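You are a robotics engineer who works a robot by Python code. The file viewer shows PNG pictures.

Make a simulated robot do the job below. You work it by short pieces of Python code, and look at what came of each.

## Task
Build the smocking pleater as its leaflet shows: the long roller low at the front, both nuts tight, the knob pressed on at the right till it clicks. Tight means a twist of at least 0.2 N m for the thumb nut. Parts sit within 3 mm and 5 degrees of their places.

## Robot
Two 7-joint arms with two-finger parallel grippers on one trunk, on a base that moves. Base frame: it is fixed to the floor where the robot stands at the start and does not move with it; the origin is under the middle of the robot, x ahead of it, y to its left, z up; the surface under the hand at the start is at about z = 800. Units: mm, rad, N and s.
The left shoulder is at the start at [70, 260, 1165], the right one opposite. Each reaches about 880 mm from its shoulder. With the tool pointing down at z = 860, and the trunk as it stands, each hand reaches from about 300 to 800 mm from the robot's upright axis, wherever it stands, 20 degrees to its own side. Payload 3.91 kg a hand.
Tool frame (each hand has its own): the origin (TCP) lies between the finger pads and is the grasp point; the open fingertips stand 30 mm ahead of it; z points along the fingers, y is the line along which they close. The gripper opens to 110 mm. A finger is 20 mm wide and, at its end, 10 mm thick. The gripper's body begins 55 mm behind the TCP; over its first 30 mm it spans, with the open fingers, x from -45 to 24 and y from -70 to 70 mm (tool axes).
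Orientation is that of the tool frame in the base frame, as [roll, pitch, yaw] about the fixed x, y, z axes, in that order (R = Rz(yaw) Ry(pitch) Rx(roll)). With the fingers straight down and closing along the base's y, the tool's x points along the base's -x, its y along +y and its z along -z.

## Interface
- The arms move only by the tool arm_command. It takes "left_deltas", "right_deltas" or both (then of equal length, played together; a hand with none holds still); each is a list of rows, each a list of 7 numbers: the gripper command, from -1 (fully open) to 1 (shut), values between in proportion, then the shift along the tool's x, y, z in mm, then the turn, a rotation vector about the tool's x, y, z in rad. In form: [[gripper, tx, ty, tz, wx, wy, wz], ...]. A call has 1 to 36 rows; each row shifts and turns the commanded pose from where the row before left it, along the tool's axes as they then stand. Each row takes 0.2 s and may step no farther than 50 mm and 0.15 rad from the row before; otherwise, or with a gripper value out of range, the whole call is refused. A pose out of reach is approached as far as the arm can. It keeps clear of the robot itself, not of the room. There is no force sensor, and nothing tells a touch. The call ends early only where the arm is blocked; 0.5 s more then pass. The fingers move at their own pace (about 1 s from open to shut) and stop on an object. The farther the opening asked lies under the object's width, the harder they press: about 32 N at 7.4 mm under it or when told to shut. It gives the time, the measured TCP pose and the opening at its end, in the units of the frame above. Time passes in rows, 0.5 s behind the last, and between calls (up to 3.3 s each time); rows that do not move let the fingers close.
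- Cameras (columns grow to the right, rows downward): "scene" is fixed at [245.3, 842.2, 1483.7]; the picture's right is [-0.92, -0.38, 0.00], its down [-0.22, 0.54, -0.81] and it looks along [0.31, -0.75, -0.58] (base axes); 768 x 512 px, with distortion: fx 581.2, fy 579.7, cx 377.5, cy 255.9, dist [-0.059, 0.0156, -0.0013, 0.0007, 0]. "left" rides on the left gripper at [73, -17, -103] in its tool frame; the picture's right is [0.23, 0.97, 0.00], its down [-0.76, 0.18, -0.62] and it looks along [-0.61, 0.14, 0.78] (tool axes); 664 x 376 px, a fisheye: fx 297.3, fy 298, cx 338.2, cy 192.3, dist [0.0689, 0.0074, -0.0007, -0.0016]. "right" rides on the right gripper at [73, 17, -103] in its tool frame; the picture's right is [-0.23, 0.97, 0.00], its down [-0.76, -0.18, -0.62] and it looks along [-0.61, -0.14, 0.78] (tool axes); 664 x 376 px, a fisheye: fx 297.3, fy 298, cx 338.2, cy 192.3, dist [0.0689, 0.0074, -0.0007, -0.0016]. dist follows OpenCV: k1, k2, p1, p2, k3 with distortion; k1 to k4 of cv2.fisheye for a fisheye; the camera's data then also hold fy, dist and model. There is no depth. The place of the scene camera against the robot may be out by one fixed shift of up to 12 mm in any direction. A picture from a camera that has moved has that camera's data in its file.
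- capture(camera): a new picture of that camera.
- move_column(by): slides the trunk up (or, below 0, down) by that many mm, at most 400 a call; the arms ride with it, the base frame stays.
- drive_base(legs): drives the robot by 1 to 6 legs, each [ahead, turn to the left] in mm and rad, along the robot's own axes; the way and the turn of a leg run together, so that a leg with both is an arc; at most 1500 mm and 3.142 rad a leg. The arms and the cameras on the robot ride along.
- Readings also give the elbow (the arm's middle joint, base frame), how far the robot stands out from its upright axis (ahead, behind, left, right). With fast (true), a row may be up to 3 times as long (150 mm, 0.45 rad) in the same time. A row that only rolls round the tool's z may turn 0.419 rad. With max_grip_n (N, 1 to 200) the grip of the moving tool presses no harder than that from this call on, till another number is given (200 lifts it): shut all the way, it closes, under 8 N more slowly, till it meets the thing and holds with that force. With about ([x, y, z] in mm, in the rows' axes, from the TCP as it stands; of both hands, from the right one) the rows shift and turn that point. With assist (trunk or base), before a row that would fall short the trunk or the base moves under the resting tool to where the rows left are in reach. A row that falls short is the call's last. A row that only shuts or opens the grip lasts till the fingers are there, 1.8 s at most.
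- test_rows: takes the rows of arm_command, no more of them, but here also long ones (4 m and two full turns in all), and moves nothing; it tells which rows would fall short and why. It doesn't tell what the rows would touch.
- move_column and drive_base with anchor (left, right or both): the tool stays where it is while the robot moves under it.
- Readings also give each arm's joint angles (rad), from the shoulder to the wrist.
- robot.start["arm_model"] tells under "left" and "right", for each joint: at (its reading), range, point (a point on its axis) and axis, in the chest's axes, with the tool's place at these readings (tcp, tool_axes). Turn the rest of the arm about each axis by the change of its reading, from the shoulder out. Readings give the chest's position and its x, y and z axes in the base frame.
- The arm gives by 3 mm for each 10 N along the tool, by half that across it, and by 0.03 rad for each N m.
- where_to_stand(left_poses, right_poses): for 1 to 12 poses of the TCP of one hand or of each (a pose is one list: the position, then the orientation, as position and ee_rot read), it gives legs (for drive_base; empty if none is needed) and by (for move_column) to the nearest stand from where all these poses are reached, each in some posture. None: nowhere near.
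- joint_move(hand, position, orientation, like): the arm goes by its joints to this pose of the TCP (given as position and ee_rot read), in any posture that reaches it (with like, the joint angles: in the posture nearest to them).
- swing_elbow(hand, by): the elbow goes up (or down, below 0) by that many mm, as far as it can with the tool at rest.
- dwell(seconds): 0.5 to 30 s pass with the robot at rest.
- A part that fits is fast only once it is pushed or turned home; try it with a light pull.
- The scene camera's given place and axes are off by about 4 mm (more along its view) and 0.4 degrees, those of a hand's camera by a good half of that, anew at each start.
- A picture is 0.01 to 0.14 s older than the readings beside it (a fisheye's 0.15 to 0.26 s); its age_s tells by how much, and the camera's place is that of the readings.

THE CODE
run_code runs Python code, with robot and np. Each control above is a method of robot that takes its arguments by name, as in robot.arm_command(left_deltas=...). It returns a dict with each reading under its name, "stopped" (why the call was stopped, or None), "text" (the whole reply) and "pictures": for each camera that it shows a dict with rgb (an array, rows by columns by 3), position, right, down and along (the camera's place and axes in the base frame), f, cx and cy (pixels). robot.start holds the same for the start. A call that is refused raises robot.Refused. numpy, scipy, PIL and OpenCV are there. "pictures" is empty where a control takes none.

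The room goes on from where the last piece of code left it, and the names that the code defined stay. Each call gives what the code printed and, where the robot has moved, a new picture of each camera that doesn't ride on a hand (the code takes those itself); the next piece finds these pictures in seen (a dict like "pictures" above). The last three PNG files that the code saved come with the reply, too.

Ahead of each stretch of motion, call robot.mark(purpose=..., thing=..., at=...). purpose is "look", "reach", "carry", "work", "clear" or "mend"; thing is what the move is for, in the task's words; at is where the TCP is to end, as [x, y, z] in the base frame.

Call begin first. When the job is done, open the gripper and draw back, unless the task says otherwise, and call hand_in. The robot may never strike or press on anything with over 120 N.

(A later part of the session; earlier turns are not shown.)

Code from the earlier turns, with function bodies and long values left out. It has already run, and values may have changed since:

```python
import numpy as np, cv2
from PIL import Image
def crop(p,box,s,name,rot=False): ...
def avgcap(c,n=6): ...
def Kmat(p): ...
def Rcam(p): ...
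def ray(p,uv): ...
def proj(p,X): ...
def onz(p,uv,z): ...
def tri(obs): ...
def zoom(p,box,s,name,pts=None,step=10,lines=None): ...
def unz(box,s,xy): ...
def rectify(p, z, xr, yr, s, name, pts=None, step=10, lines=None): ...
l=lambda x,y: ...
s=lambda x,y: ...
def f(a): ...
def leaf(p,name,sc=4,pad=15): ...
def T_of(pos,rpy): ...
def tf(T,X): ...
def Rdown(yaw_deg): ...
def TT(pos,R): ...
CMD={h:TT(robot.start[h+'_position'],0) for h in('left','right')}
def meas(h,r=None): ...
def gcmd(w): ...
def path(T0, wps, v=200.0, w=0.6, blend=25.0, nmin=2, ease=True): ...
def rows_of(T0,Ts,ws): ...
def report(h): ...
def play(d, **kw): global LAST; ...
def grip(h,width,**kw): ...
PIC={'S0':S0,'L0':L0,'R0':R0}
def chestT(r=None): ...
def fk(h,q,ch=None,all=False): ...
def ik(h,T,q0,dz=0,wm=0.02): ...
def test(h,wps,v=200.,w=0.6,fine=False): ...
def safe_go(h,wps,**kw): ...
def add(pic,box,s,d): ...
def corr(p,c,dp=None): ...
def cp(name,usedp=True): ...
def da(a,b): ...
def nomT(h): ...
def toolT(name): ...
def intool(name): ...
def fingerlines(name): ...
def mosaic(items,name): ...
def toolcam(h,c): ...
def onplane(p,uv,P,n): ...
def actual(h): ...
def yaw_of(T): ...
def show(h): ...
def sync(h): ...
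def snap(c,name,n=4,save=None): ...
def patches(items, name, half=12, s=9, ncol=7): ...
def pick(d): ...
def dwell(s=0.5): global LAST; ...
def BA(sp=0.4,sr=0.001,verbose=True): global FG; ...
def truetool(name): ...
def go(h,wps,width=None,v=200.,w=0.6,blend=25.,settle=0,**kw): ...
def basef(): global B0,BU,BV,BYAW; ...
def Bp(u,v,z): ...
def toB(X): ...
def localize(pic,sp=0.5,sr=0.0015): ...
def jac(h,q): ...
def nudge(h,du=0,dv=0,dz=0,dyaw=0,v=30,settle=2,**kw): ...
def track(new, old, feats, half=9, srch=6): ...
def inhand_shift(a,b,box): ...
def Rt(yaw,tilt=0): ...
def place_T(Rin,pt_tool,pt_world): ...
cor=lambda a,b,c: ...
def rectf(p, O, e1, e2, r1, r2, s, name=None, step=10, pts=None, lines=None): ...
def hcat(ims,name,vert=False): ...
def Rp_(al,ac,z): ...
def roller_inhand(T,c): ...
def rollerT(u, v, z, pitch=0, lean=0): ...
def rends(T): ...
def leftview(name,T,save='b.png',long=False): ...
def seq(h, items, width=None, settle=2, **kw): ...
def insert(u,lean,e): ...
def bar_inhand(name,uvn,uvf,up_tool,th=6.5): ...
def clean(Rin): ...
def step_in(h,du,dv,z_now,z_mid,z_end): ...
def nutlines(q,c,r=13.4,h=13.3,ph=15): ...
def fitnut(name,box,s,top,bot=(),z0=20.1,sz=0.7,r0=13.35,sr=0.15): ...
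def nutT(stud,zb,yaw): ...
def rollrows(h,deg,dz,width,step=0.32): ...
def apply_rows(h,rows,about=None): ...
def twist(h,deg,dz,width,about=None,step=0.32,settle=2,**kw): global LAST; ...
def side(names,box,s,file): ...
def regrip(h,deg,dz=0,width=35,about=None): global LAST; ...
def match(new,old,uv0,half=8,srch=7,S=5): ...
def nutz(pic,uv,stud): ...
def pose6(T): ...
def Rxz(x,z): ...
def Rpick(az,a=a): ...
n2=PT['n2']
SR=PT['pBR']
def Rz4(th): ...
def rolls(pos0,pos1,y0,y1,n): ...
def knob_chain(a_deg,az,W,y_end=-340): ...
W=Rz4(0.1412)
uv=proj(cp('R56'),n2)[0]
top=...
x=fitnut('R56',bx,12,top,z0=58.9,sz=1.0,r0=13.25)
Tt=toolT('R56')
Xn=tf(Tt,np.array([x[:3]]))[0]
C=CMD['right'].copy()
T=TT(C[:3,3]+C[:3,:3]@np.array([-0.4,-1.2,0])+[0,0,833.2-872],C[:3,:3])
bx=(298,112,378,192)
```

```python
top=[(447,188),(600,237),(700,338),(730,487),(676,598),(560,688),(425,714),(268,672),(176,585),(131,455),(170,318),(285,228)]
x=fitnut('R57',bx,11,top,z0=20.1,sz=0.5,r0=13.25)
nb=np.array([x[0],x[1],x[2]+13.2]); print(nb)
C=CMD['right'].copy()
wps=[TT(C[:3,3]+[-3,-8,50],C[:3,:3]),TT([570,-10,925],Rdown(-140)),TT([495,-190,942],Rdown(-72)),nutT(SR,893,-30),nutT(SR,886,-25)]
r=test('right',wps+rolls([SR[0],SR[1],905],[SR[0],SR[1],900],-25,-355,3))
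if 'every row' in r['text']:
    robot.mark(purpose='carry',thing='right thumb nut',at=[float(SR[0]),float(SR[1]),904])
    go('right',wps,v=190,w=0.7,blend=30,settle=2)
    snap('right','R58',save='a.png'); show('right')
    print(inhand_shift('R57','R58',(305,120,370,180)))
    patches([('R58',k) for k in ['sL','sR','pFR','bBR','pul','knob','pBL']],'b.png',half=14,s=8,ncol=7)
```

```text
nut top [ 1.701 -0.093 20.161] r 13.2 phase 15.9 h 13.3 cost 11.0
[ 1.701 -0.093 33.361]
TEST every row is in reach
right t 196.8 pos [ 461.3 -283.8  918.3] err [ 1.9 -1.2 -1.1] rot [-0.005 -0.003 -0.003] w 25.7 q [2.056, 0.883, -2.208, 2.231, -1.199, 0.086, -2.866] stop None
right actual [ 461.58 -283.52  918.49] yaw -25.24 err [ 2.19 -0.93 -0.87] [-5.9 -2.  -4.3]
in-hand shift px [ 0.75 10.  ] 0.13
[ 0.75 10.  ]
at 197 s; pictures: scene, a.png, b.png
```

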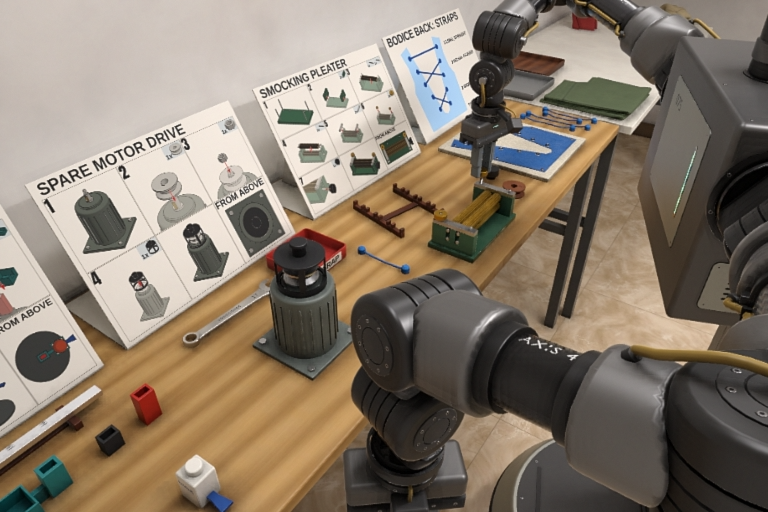

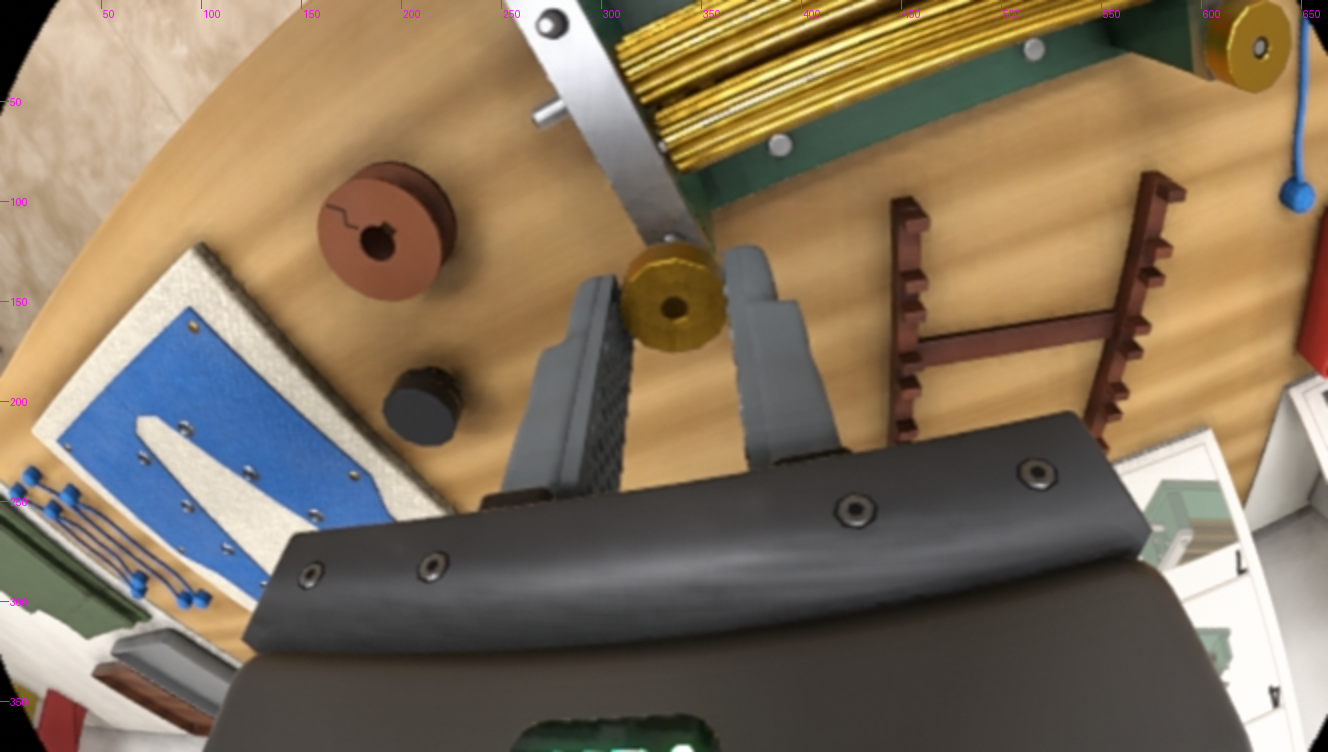

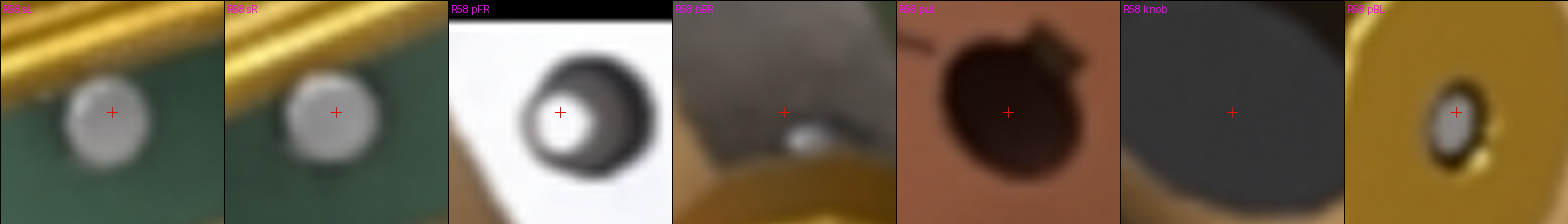

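```python
pick({('R58','sL'):(106,121),('R58','sR'):(330,116),('R58','pFR'):(562,123),('R58','pul'):(1012,110),('R58','pBL'):(1453,124)})
T=localize('R58',sp=1.5,sr=0.003); print(toB(T[:3,3]+T[:3,:3]@nb),toB(SR),yaw_of(T))
zoom(PIC['R58'],bx,11,'b.png',pts=[proj(cp('R58'),np.array([SR[0],SR[1],866.3]))[0],proj(intool('R58'),nb-[0,0,13.2])[0]])
```

```text
R58 dp [-0.52  0.86  0.5 ] [-2.5 -0.3  1.7] rms 0.25
[ 35.808 -89.519 885.758] [ 33.881 -89.431 878.912] -25.145686824813662
at 197 s; pictures: b.png
```

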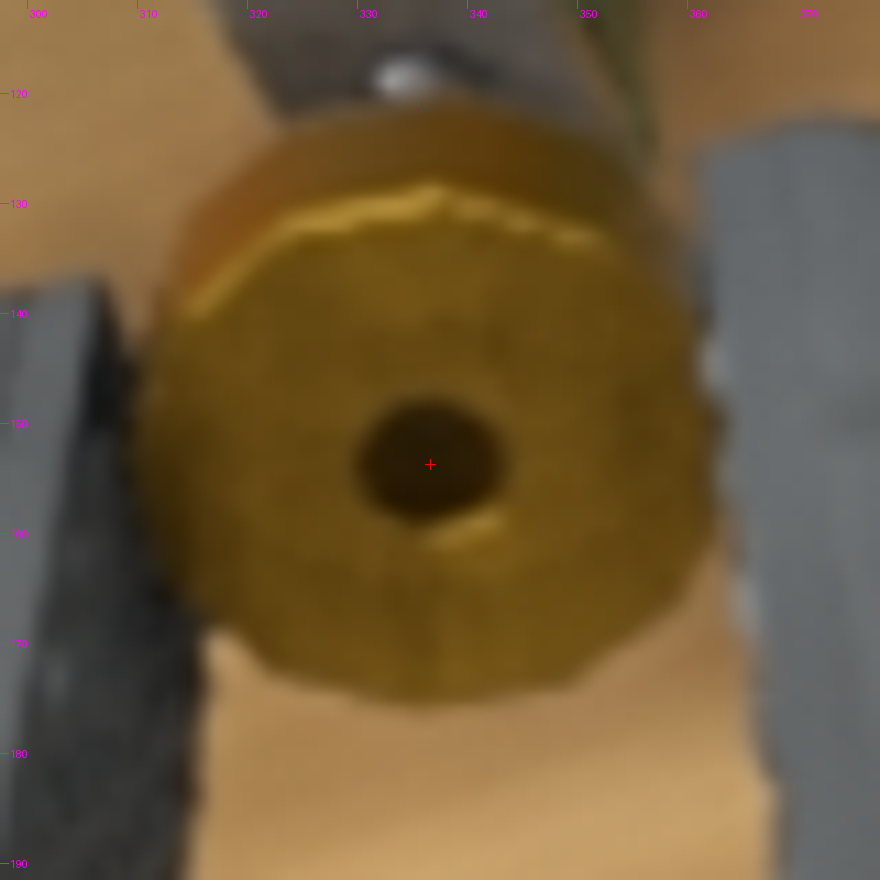

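```python
print(proj(cp('R58'),np.array([SR[0],SR[1],866.3])))
step_in('right',-1.8,0.1,885.8,881.5,876.5)
snap('right','R59',save='a.png')
track('R59','R58',['sL','sR','pFR','pul','pBL'])
T=localize('R59',sp=1.5,sr=0.003); print(toB(T[:3,3]+T[:3,:3]@nb), yaw_of(T)); print(inhand_shift('R58','R59',(310,125,365,178)))
show('right')
```

```text
[[335.833 121.233]]
right t 198.5 pos [ 458.8 -283.8  910.5] err [ 1.2 -1.7  0.4] rot [-0.009 -0.004 -0.006] w 25.7 q [2.032, 0.878, -2.21, 2.234, -1.19, 0.059, -2.855] stop None
R59 dp [1.54 1.35 0.13] [0.2 3.4 1.5] rms 0.38
[ 33.757 -88.735 876.805] -25.240169590615825
in-hand shift px [0. 0.] 0.98
[0. 0.]
right actual [ 458.2  -283.05  910.24] yaw -25.33 err [ 0.55 -0.94  0.18] [-9.3 -1.8 -5.7]
at 199 s; pictures: scene, a.png
```

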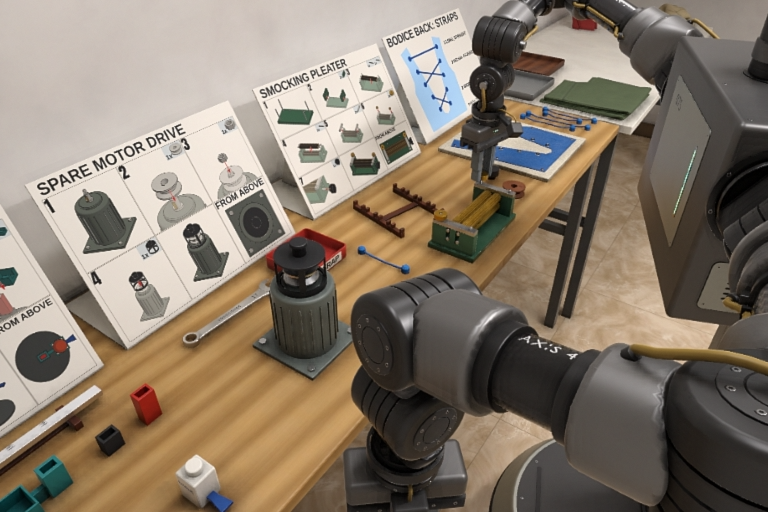

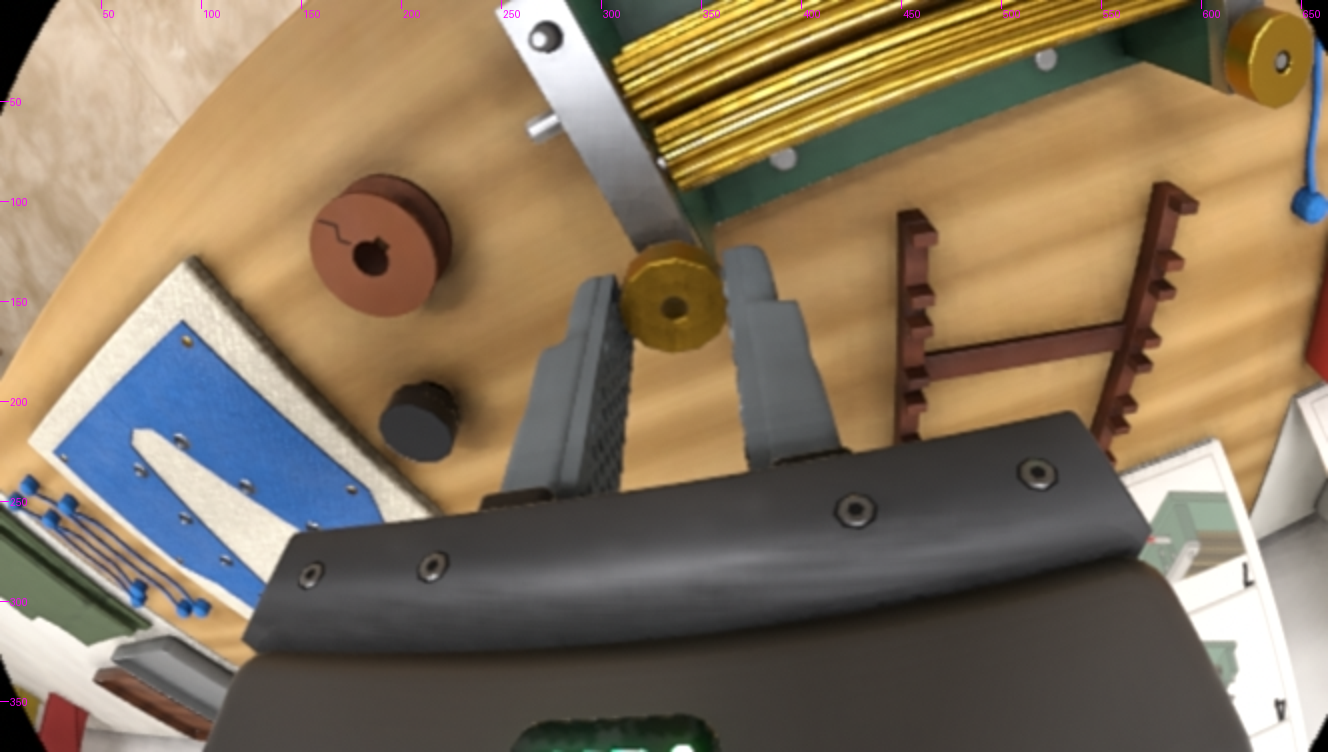

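```python
nudge('right',dv=-0.5,dz=-7.8,v=15)
snap('right','R60',save='a.png')
track('R60','R59',['sL','sR','pFR','pul','pBL'])
T=localize('R60',sp=1.5,sr=0.003); print(toB(T[:3,3]+T[:3,:3]@nb), yaw_of(T)); print(inhand_shift('R58','R60',(310,125,365,178)))
show('right'); print(CMD['right'][:3,3])
boxR=(299,112,374,192); side(['R58','R59','R60'],boxR,7,'b.png')
print(robot.test_rows(right_deltas=rollrows('right',330,0.9,0))['text'])
```

```text
right t 200.0 pos [ 460.1 -284.6  904.6] err [ 2.6 -2.   2.3] rot [-0.001 -0.001 -0.002] w 25.7 q [2.014, 0.888, -2.211, 2.225, -1.178, 0.047, -2.873] stop None
R60 dp [-0.22 -0.17 -0.38] [-1.2  6.6  2. ] rms 0.38
[ 34.022 -89.367 870.316] -25.164323058165042
in-hand shift px [0. 0.] 0.96
[0. 0.]
right actual [ 460.54 -282.39  904.38] yaw -25.28 err [3.   0.21 2.12] [ 1.5 -0.9 -4.8]
[ 457.539 -282.597  902.261]
every row is in reach
at 200 s; pictures: scene, a.png, b.png
```

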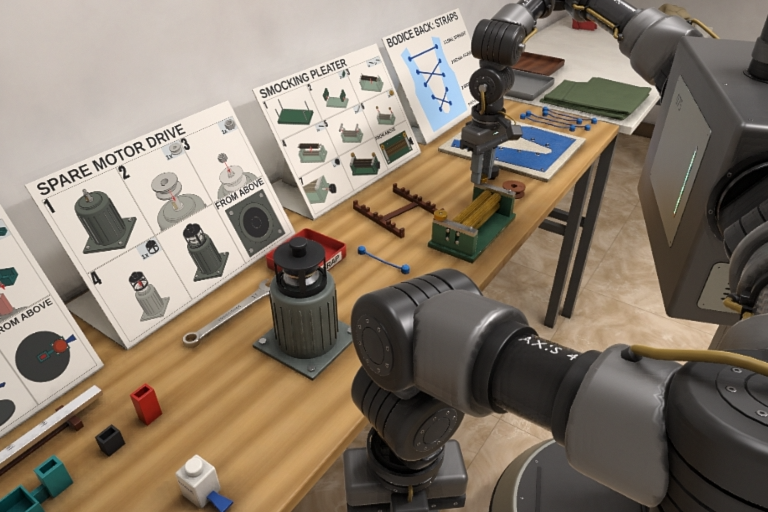

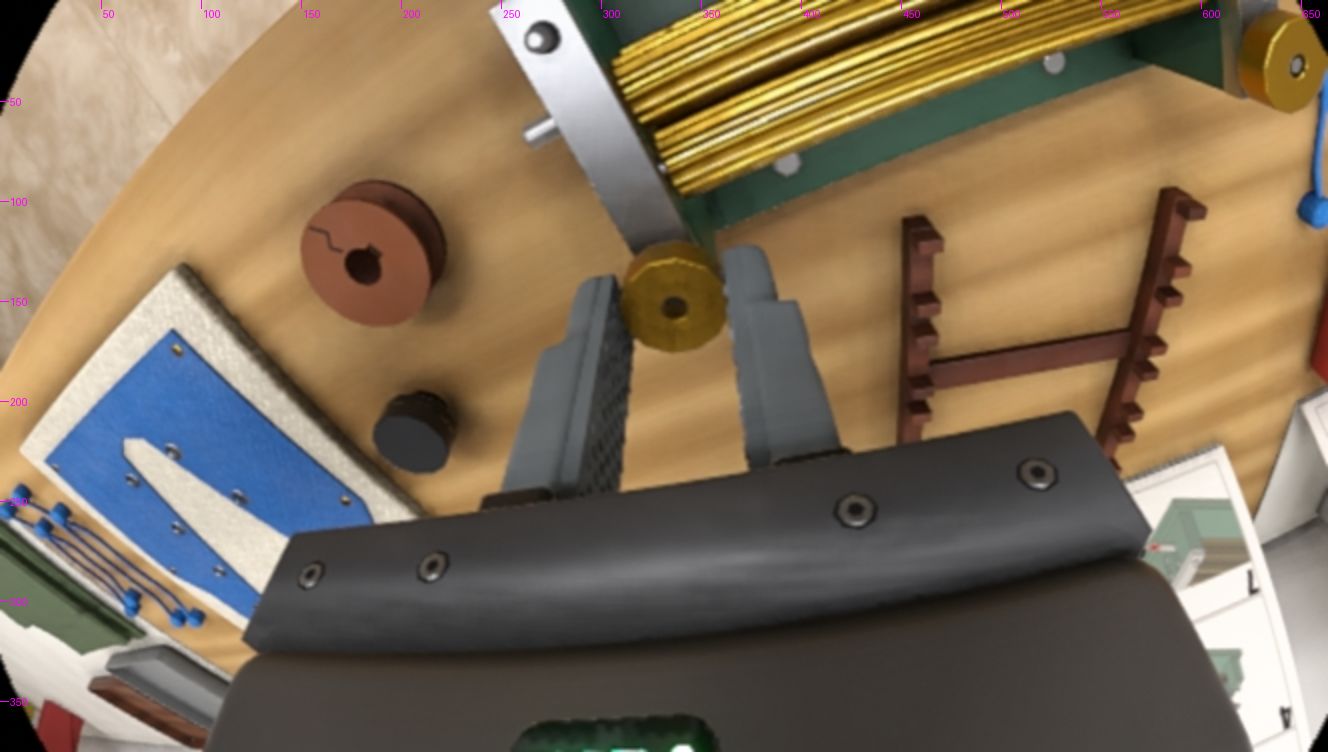

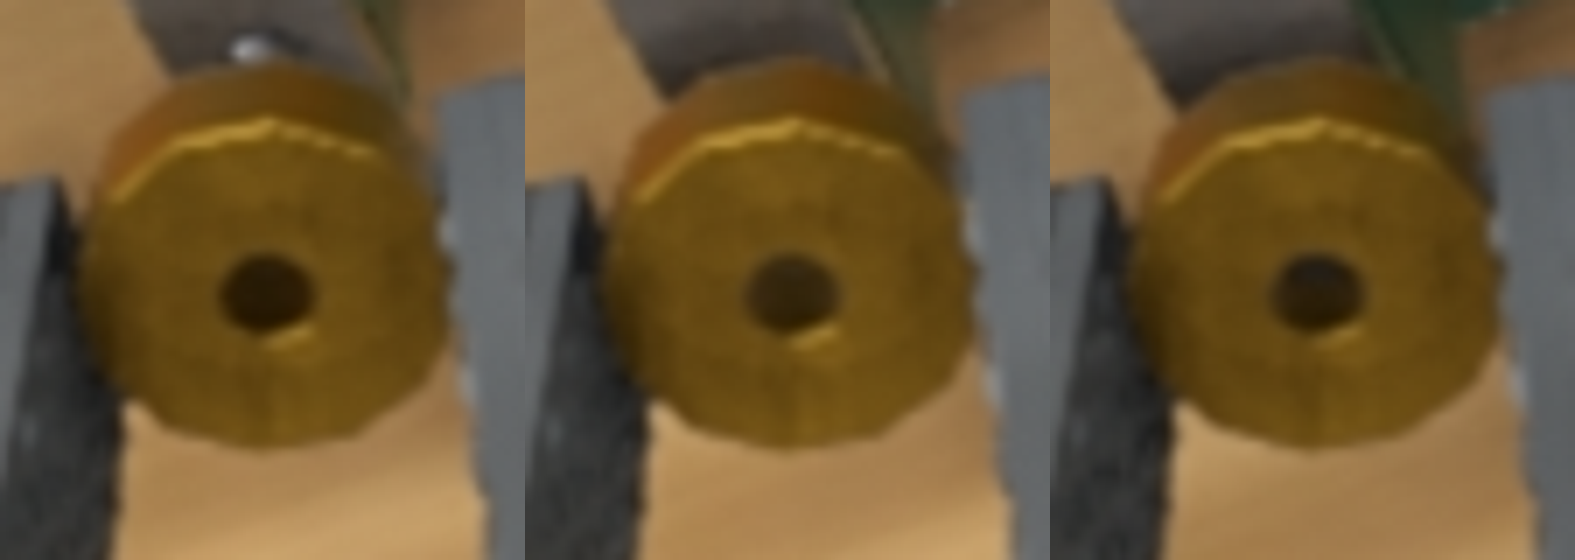

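```python
robot.mark(purpose='work',thing='right thumb nut',at=[457.5,-282.0,901])
ABr=[1.6,0,0]
twist('right',330,0.5,0,about=ABr)
snap('right','R61',save='a.png'); show('right')
side(['R59','R60','R61'],boxR,7,'b.png')
patches([('R61',k) for k in ['sL','sR','pFR','bBR','pul','knob','pBL']],'c.png',half=14,s=8,ncol=7)
```

```text
right t 204.3 pos [ 458.8 -282.2  903.2] err [ 1.1 -0.4  1.4] rot [-0.002  0.002 -0.004] w 25.7 q [1.955, 0.906, -2.131, 2.22, -1.23, 0.038, 2.885] stop None
right actual [ 460.62 -280.87  902.77] yaw 4.68 err [2.94 0.91 1.01] [ 1.2  0.2 -5.6]
at 204 s; pictures: scene, a.png, b.png, c.png
```

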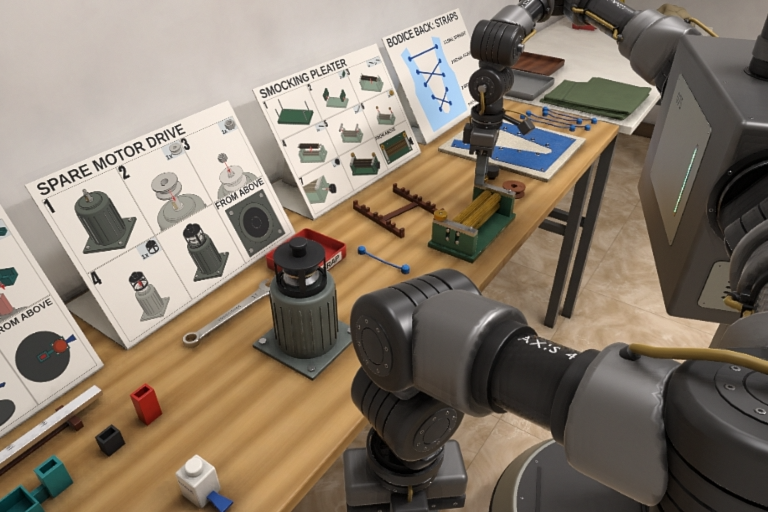

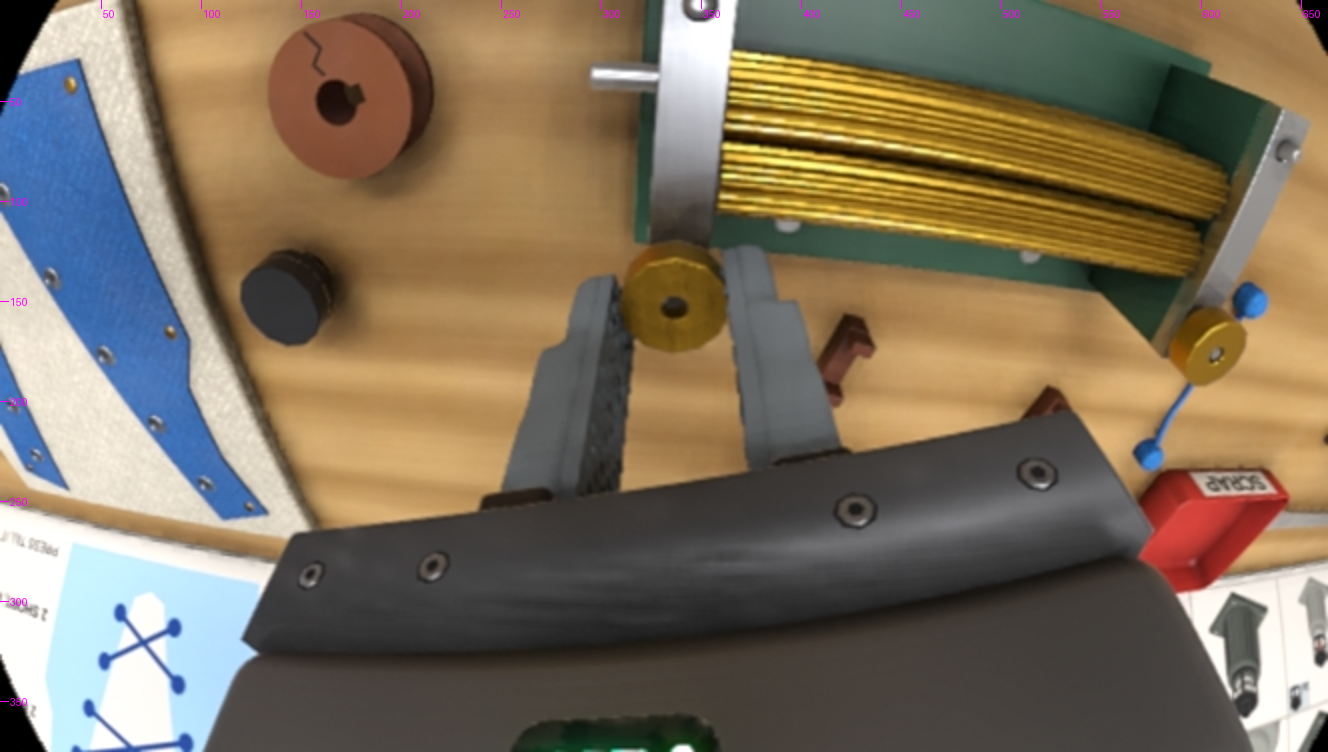

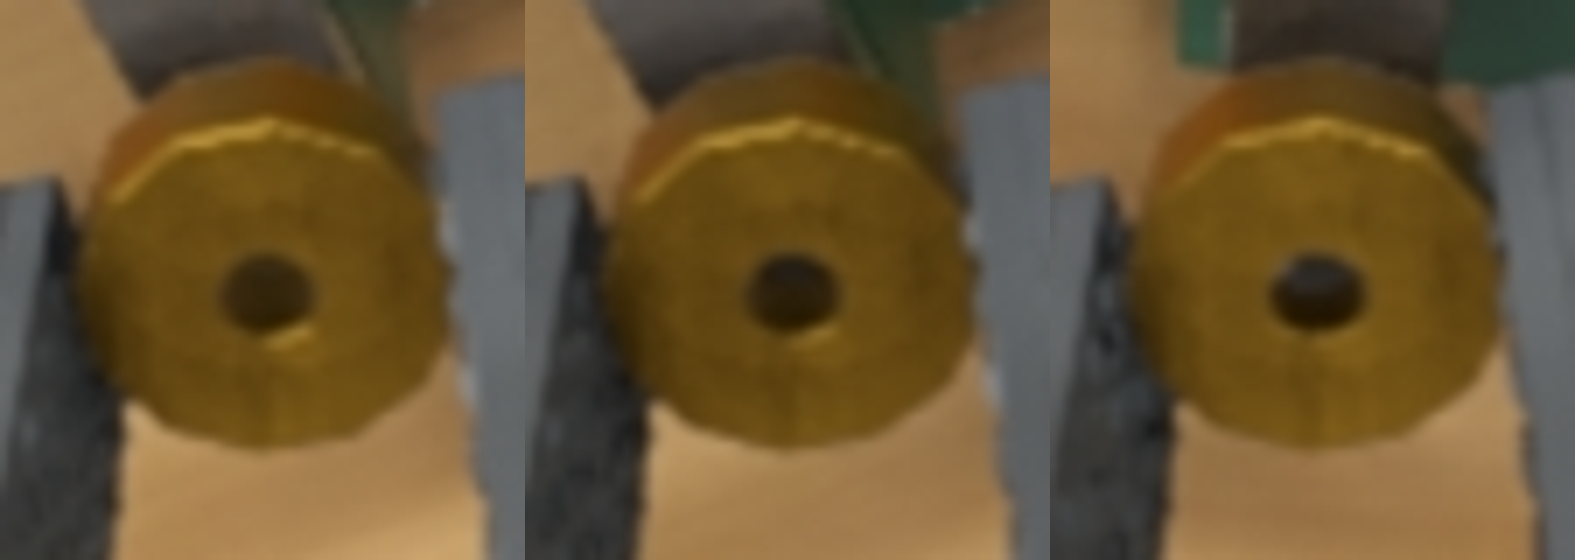

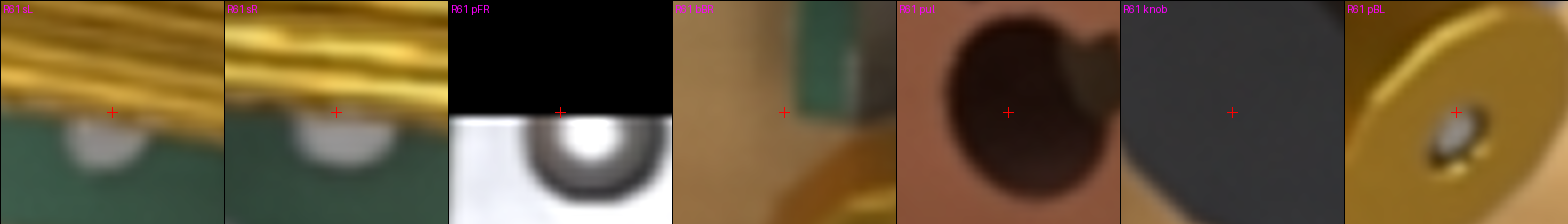

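```python
pick({('R61','sL'):(105,128),('R61','sR'):(345,122),('R61','pFR'):(591,132),('R61','pul'):(1029,107),('R61','pBL'):(1455,133),('R61','bBR'):(795,119)})
T=localize('R61',sp=1.5,sr=0.003); uvn=unz(boxR,7,(267,293)); print('nut top',nutz('R61',uvn,SR),nutz('R60',uvn,SR))
names=[]
for k,(n0,n1_) in enumerate([('R62','R63'),('R64','R65')]):
    r=regrip('right',330,dz=-0.5,about=ABr)
    if r['stopped']: break
    snap('right',n0)
    r=twist('right',330,0.8,0,about=ABr)
    snap('right',n1_,save='a.png'); show('right')
    if r['stopped']: break
    track(n1_,'R61',['sL','sR','pul','pBL','bBR']); T=localize(n1_,sp=1.5,sr=0.003)
    uv,mx=match(n1_,'R61',uvn,half=26); print(uv,mx,'tool z',T[2,3],nutz(n1_,uv,SR))
side(['R63','R64','R65'],boxR,7,'b.png')
```

```text
R61 dp [-1.12 -1.26  0.57] [-1.4  0.4  7.2] rms 0.4
nut top (np.float64(882.88), array([0.03, 0.  ])) (np.float64(883.4), array([-0.34, -0.01]))
right t 209.0 pos [ 459.1 -283.6  901.9] err [ 1.6 -1.  -0.4] rot [ 0.002  0.001 -0.003] w 24.8 q [2.011, 0.888, -2.215, 2.224, -1.175, 0.045, -2.876] stop None
right t 213.7 pos [ 458.9 -283.2  902.5] err [ 1.2 -1.4  1. ] rot [-0.001  0.005  0.004] w 24.4 q [1.958, 0.904, -2.131, 2.218, -1.232, 0.045, 2.876] stop None
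right actual [ 459.82 -281.54  900.8 ] yaw 5.13 err [ 2.14  0.24 -0.66] [-0.3  6.8  2.2]
R63 dp [-0.06 -0.01  0.57] [-0.9  2.   0.9] rms 0.3
[336.843 155.557] 0.9291420578956604 tool z 901.233113424507 (np.float64(882.55), array([-0.42, -0.01]))
right t 219.4 pos [ 458.8 -283.6  903.6] err [ 1.3 -1.   1.6] rot [ 0.001 -0.    -0.004] w 25.5 q [2.011, 0.881, -2.225, 2.222, -1.166, 0.042, -2.873] stop None
right t 223.7 pos [ 459.4 -281.8  901.1] err [ 1.7 -0.  -0.1] rot [-0.005  0.001 -0.002] w 25.6 q [1.951, 0.904, -2.117, 2.225, -1.244, 0.038, 2.892] stop None
right actual [ 458.11 -281.7   901.22] yaw 4.74 err [0.42 0.08 0.06] [-4.8  0.5 -4.5]
R65 dp [ 0.97 -0.15  0.9 ] [-2.3  1.7 11.1] rms 0.44
[336.843 154.357] 0.9488695859909058 tool z 902.0225407968588 (np.float64(881.53), array([-0.68, -0.02]))
at 224 s; pictures: scene, a.png, b.png
```

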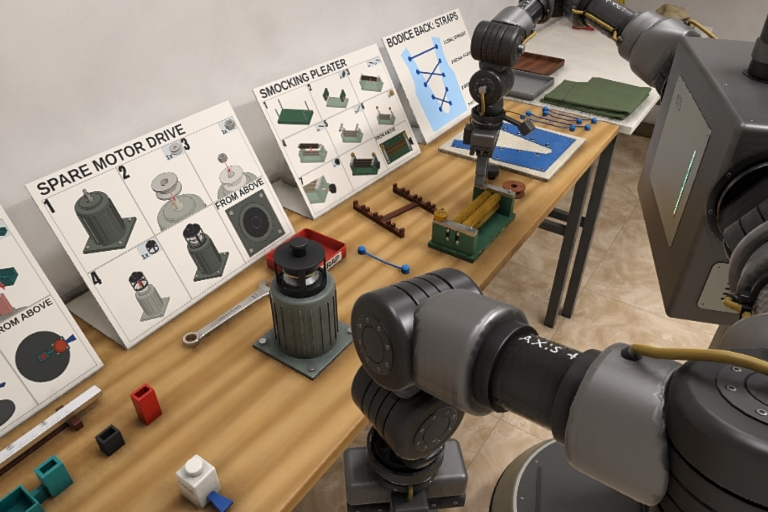

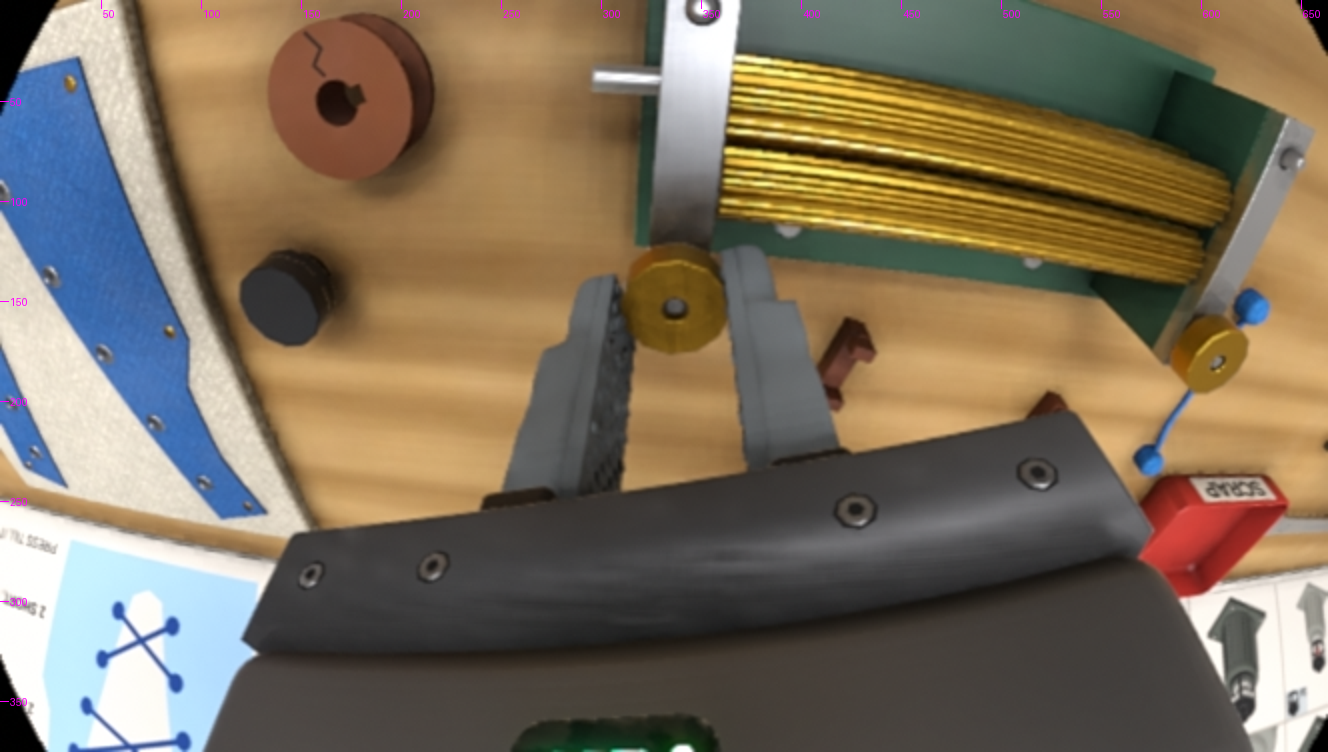

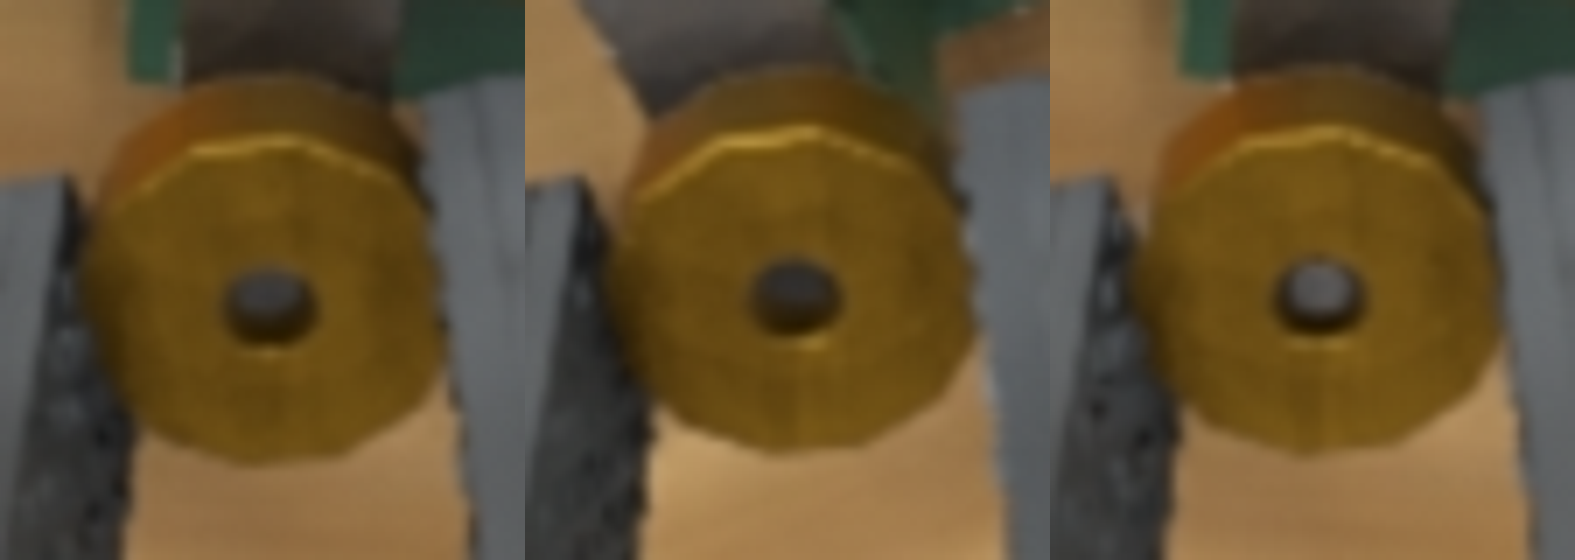

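```python
r=regrip('right',330,dz=-0.7,about=ABr)
snap('right','R66')
r=twist('right',330,0.8,0,about=ABr)
snap('right','R67',save='a.png'); show('right')
track('R67','R61',['sL','sR','pul','pBL','bBR']); T=localize('R67',sp=1.5,sr=0.003)
uv,mx=match('R67','R61',uvn,half=26); print(uv,mx,'tool z',T[2,3],nutz('R67',uv,SR))
side(['R65','R66','R67'],boxR,7,'b.png')
```

```text
right t 228.7 pos [ 458.5 -282.8  903.5] err [ 1.  -0.2  1.6] rot [ 0.    -0.     0.002] w 25.8 q [2.009, 0.887, -2.215, 2.225, -1.175, 0.04, -2.878] stop None
right t 233.4 pos [ 458.5 -283.7  901.1] err [ 0.8 -1.9  0. ] rot [0.001 0.001 0.005] w 25.8 q [1.937, 0.911, -2.112, 2.22, -1.243, 0.033, 2.876] stop None
right actual [ 458.57 -282.07  901.47] yaw 5.21 err [ 0.88 -0.29  0.41] [0.3 1.7 3.6]
R67 dp [0.77 0.65 0.22] [-1.6  2.3  0.7] rms 0.36
[336.843 153.957] 0.9153966307640076 tool z 901.5347679017193 (np.float64(880.75), array([-0.37, -0.01]))
at 233 s; pictures: scene, a.png, b.png
```

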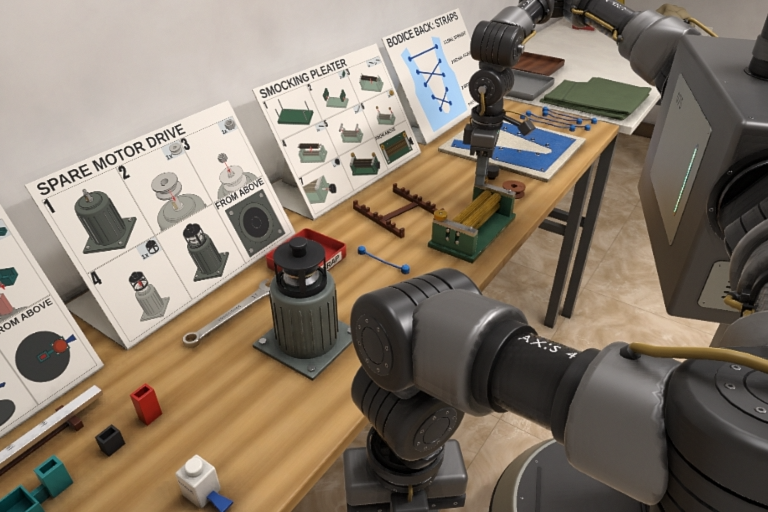

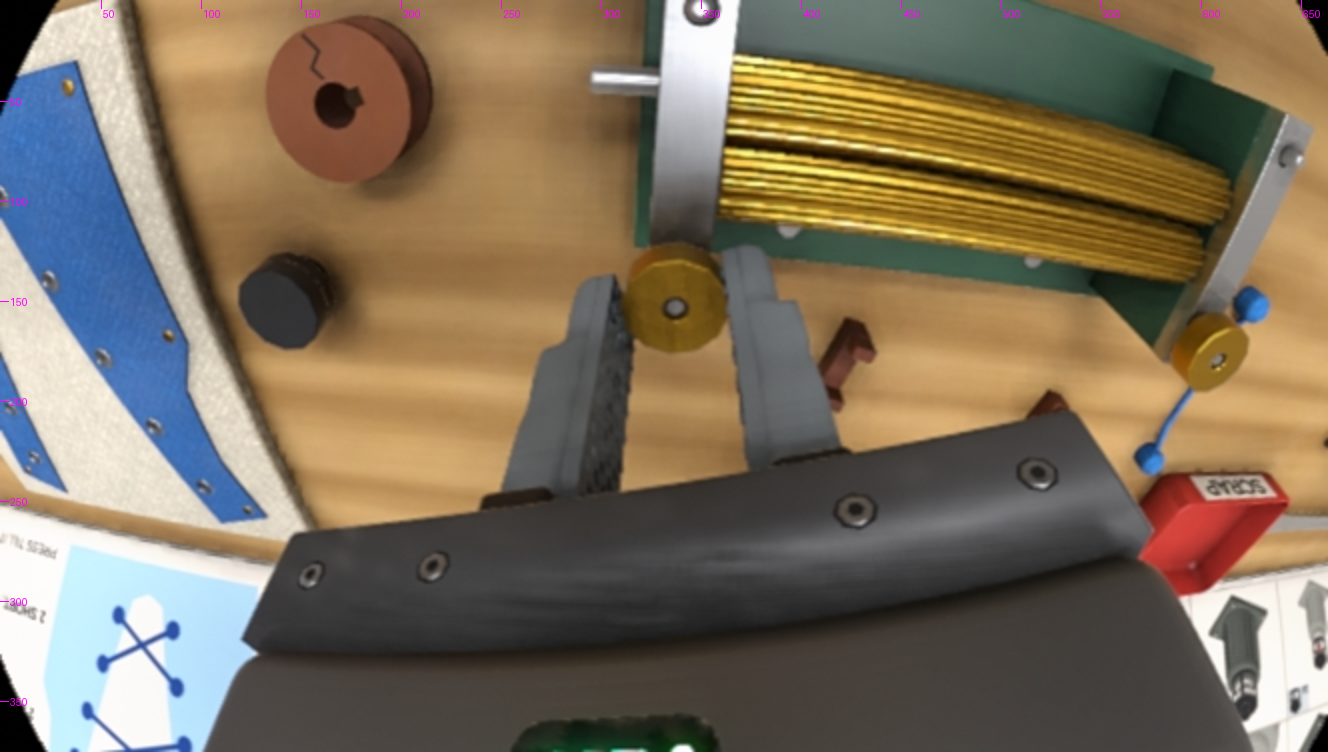

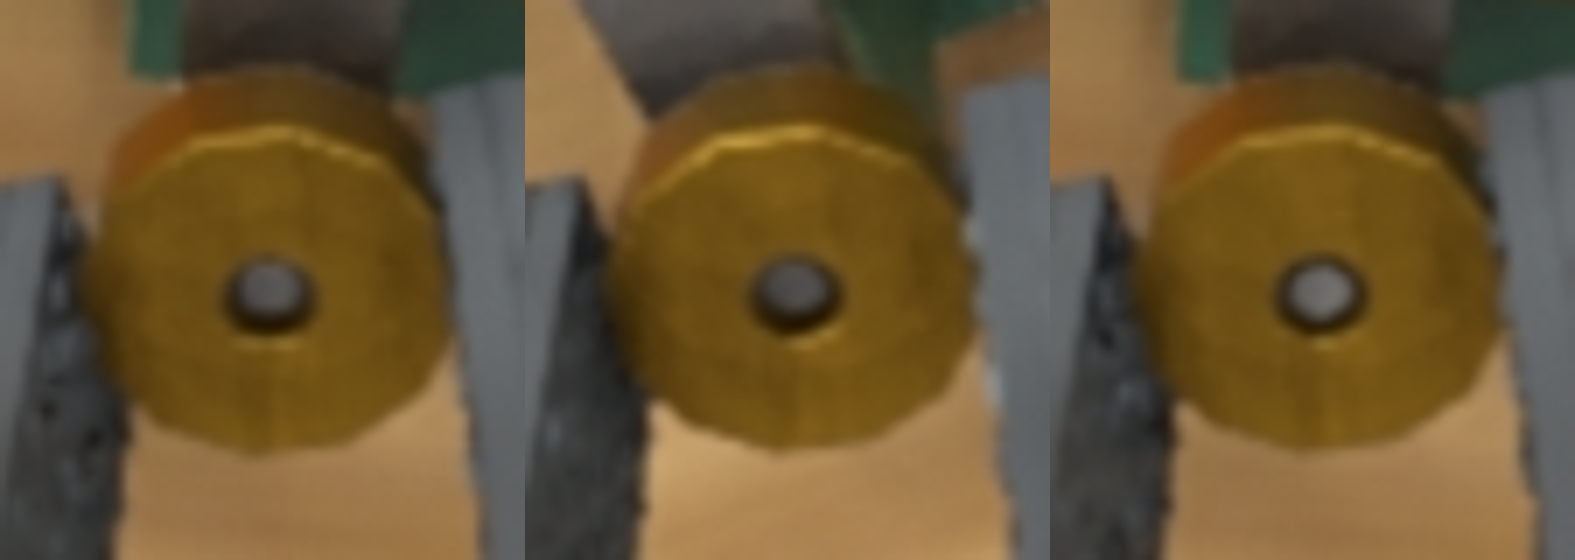

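```python
r=regrip('right',270,dz=-0.5,about=ABr)
snap('right','R68'); show('right')
r=twist('right',195,0.4,0,about=ABr,step=0.25,settle=0)
show('right'); snap('right','R69',save='a.png')
side(['R67','R68','R69'],boxR,7,'b.png')
```

```text
right t 238.1 pos [ 457.7 -283.9  903.7] err [ 1.5 -0.4  2.1] rot [-0.008 -0.003 -0.002] w 25.8 q [2.011, 0.888, -2.201, 2.232, -1.192, 0.047, -1.82] stop None
right actual [ 457.93 -282.76  903.8 ] yaw -85.04 err [1.7  0.76 2.24] [-5.5 -0.5 -0.6]
right t 241.6 pos [ 457.6 -280.4  903.4] err [ 1.2 -0.1  2.2] rot [-0.003 -0.004  0.011] w 25.3 q [1.976, 0.895, -2.154, 2.234, -1.216, 0.035, 1.578] stop None
right actual [ 457.93 -280.05  903.2 ] yaw 80.74 err [1.56 0.29 2.04] [-4.5 -3.8 12.9]
at 242 s; pictures: scene, a.png, b.png
```

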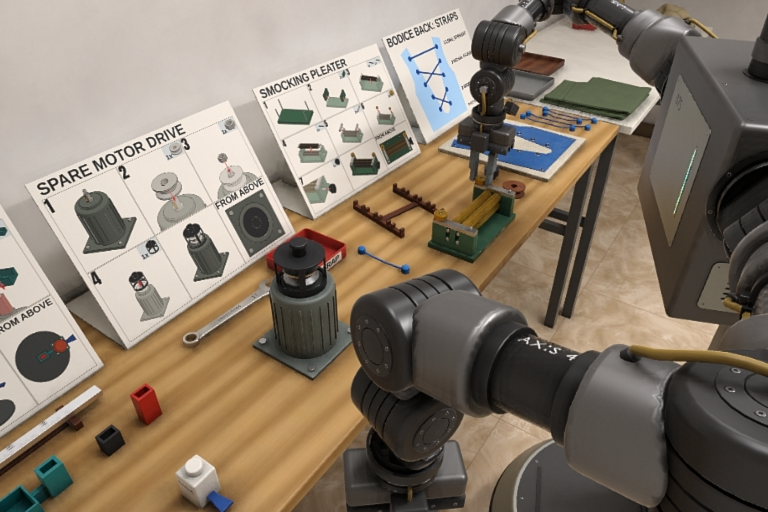

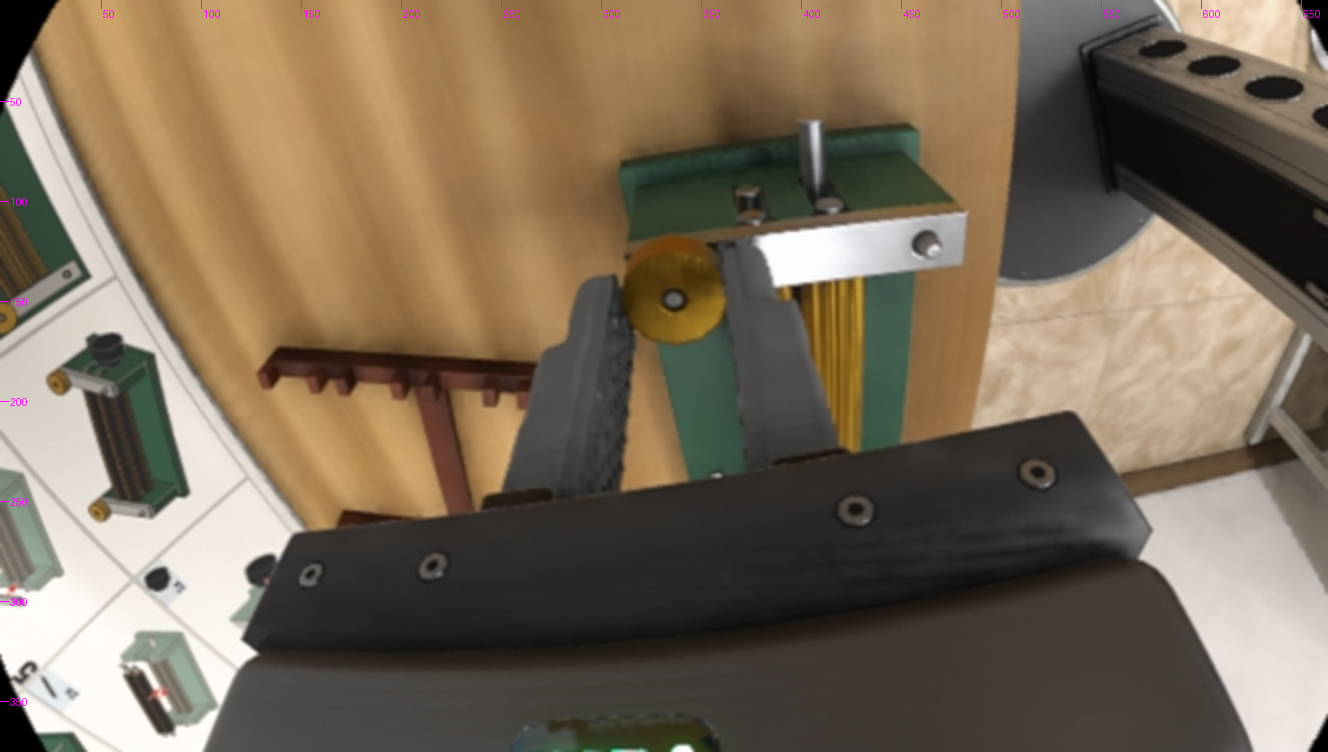

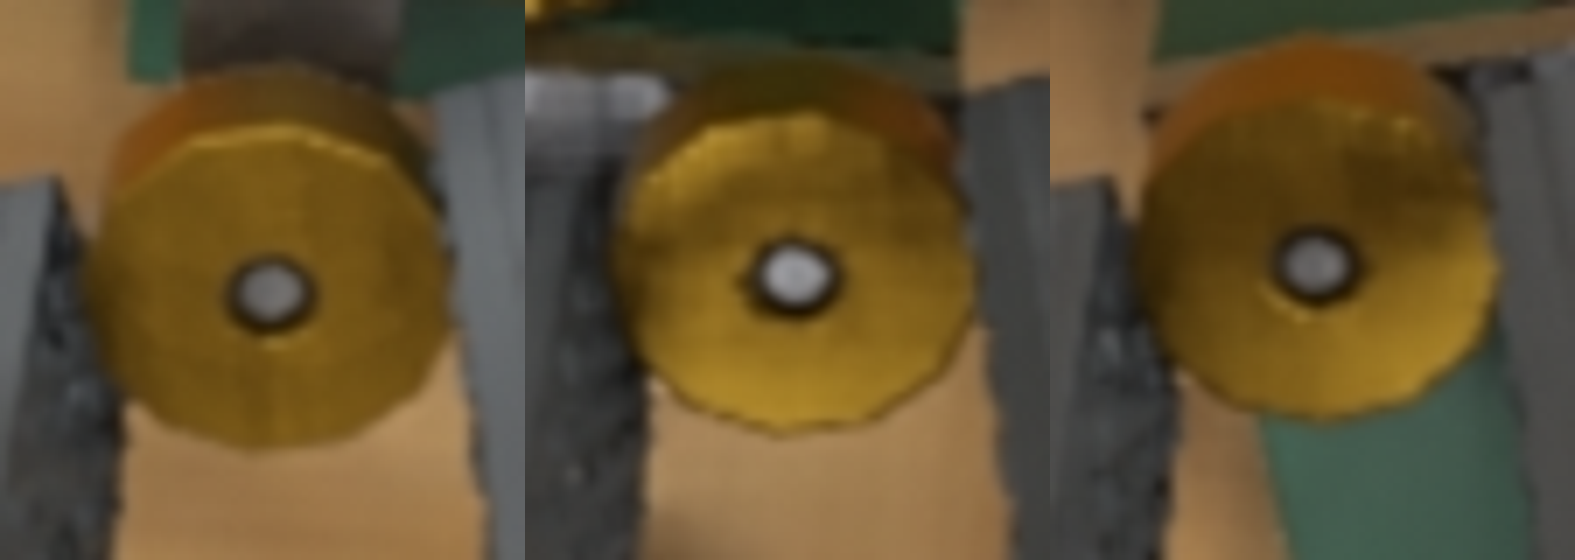

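```python
r=twist('right',14,0,0,about=ABr,step=0.1,settle=0)
show('right'); snap('right','R70',save='a.png')
def nutpolar(name,uvc,zt,file=None):
    q=intool(name); c=onz_t(q,uvc,zt)
    th=np.radians(np.arange(0,360,1.)); rr=np.arange(11,15.01,0.05)
    X=np.stack([c[0]+rr[None]*np.cos(th)[:,None],c[1]+rr[None]*np.sin(th)[:,None],np.full((360,len(rr)),zt)],2).reshape(-1,3)
    uv=proj(q,X).reshape(360,len(rr),2).astype(np.float32)
    return cv2.remap(PIC[name]['rgb'],uv[...,0],uv[...,1],cv2.INTER_CUBIC)
def onz_t(q,uv,z):
    d=ray(q,uv)[0]; t=(z-q['position'][2])/d[2]; return q['position']+d*t
def worldview(name,cen,z,half=20,s=18):
    g=(np.arange(2*half*s)+.5)/s-half
    U,V=np.meshgrid(g,g); X=np.array(cen)[None,None,:2]+(-V[...,None])*BU[:2]+(-U[...,None])*BV[:2]
    X=np.concatenate([X,np.full(U.shape+(1,),z)],2).reshape(-1,3)
    uv=proj(cp(name),X).reshape(U.shape+(2,)).astype(np.float32)
    return cv2.remap(PIC[name]['rgb'],uv[...,0],uv[...,1],cv2.INTER_CUBIC)
ims=[]
for n in ['R69','R70']:
    c=onz(cp(n),unz(boxR,7,(267,265)),879.7); ims.append(worldview(n,c,879.7))
Image.fromarray(np.concatenate(ims,1)).save('b.png')
side(['R69','R70'],boxR,9,'c.png')
```

```text
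right t 242.8 pos [ 459.5 -280.8  903.7] err [ 2.8 -0.3  2.5] rot [ 0.003 -0.003  0.007] w 25.8 q [1.965, 0.899, -2.138, 2.229, -1.223, 0.038, 1.822] stop None
right actual [ 460.48 -279.07  903.02] yaw 66.41 err [3.74 1.39 1.86] [ 2.3 -1.7  7.1]
at 243 s; pictures: scene, a.png, b.png, c.png
```

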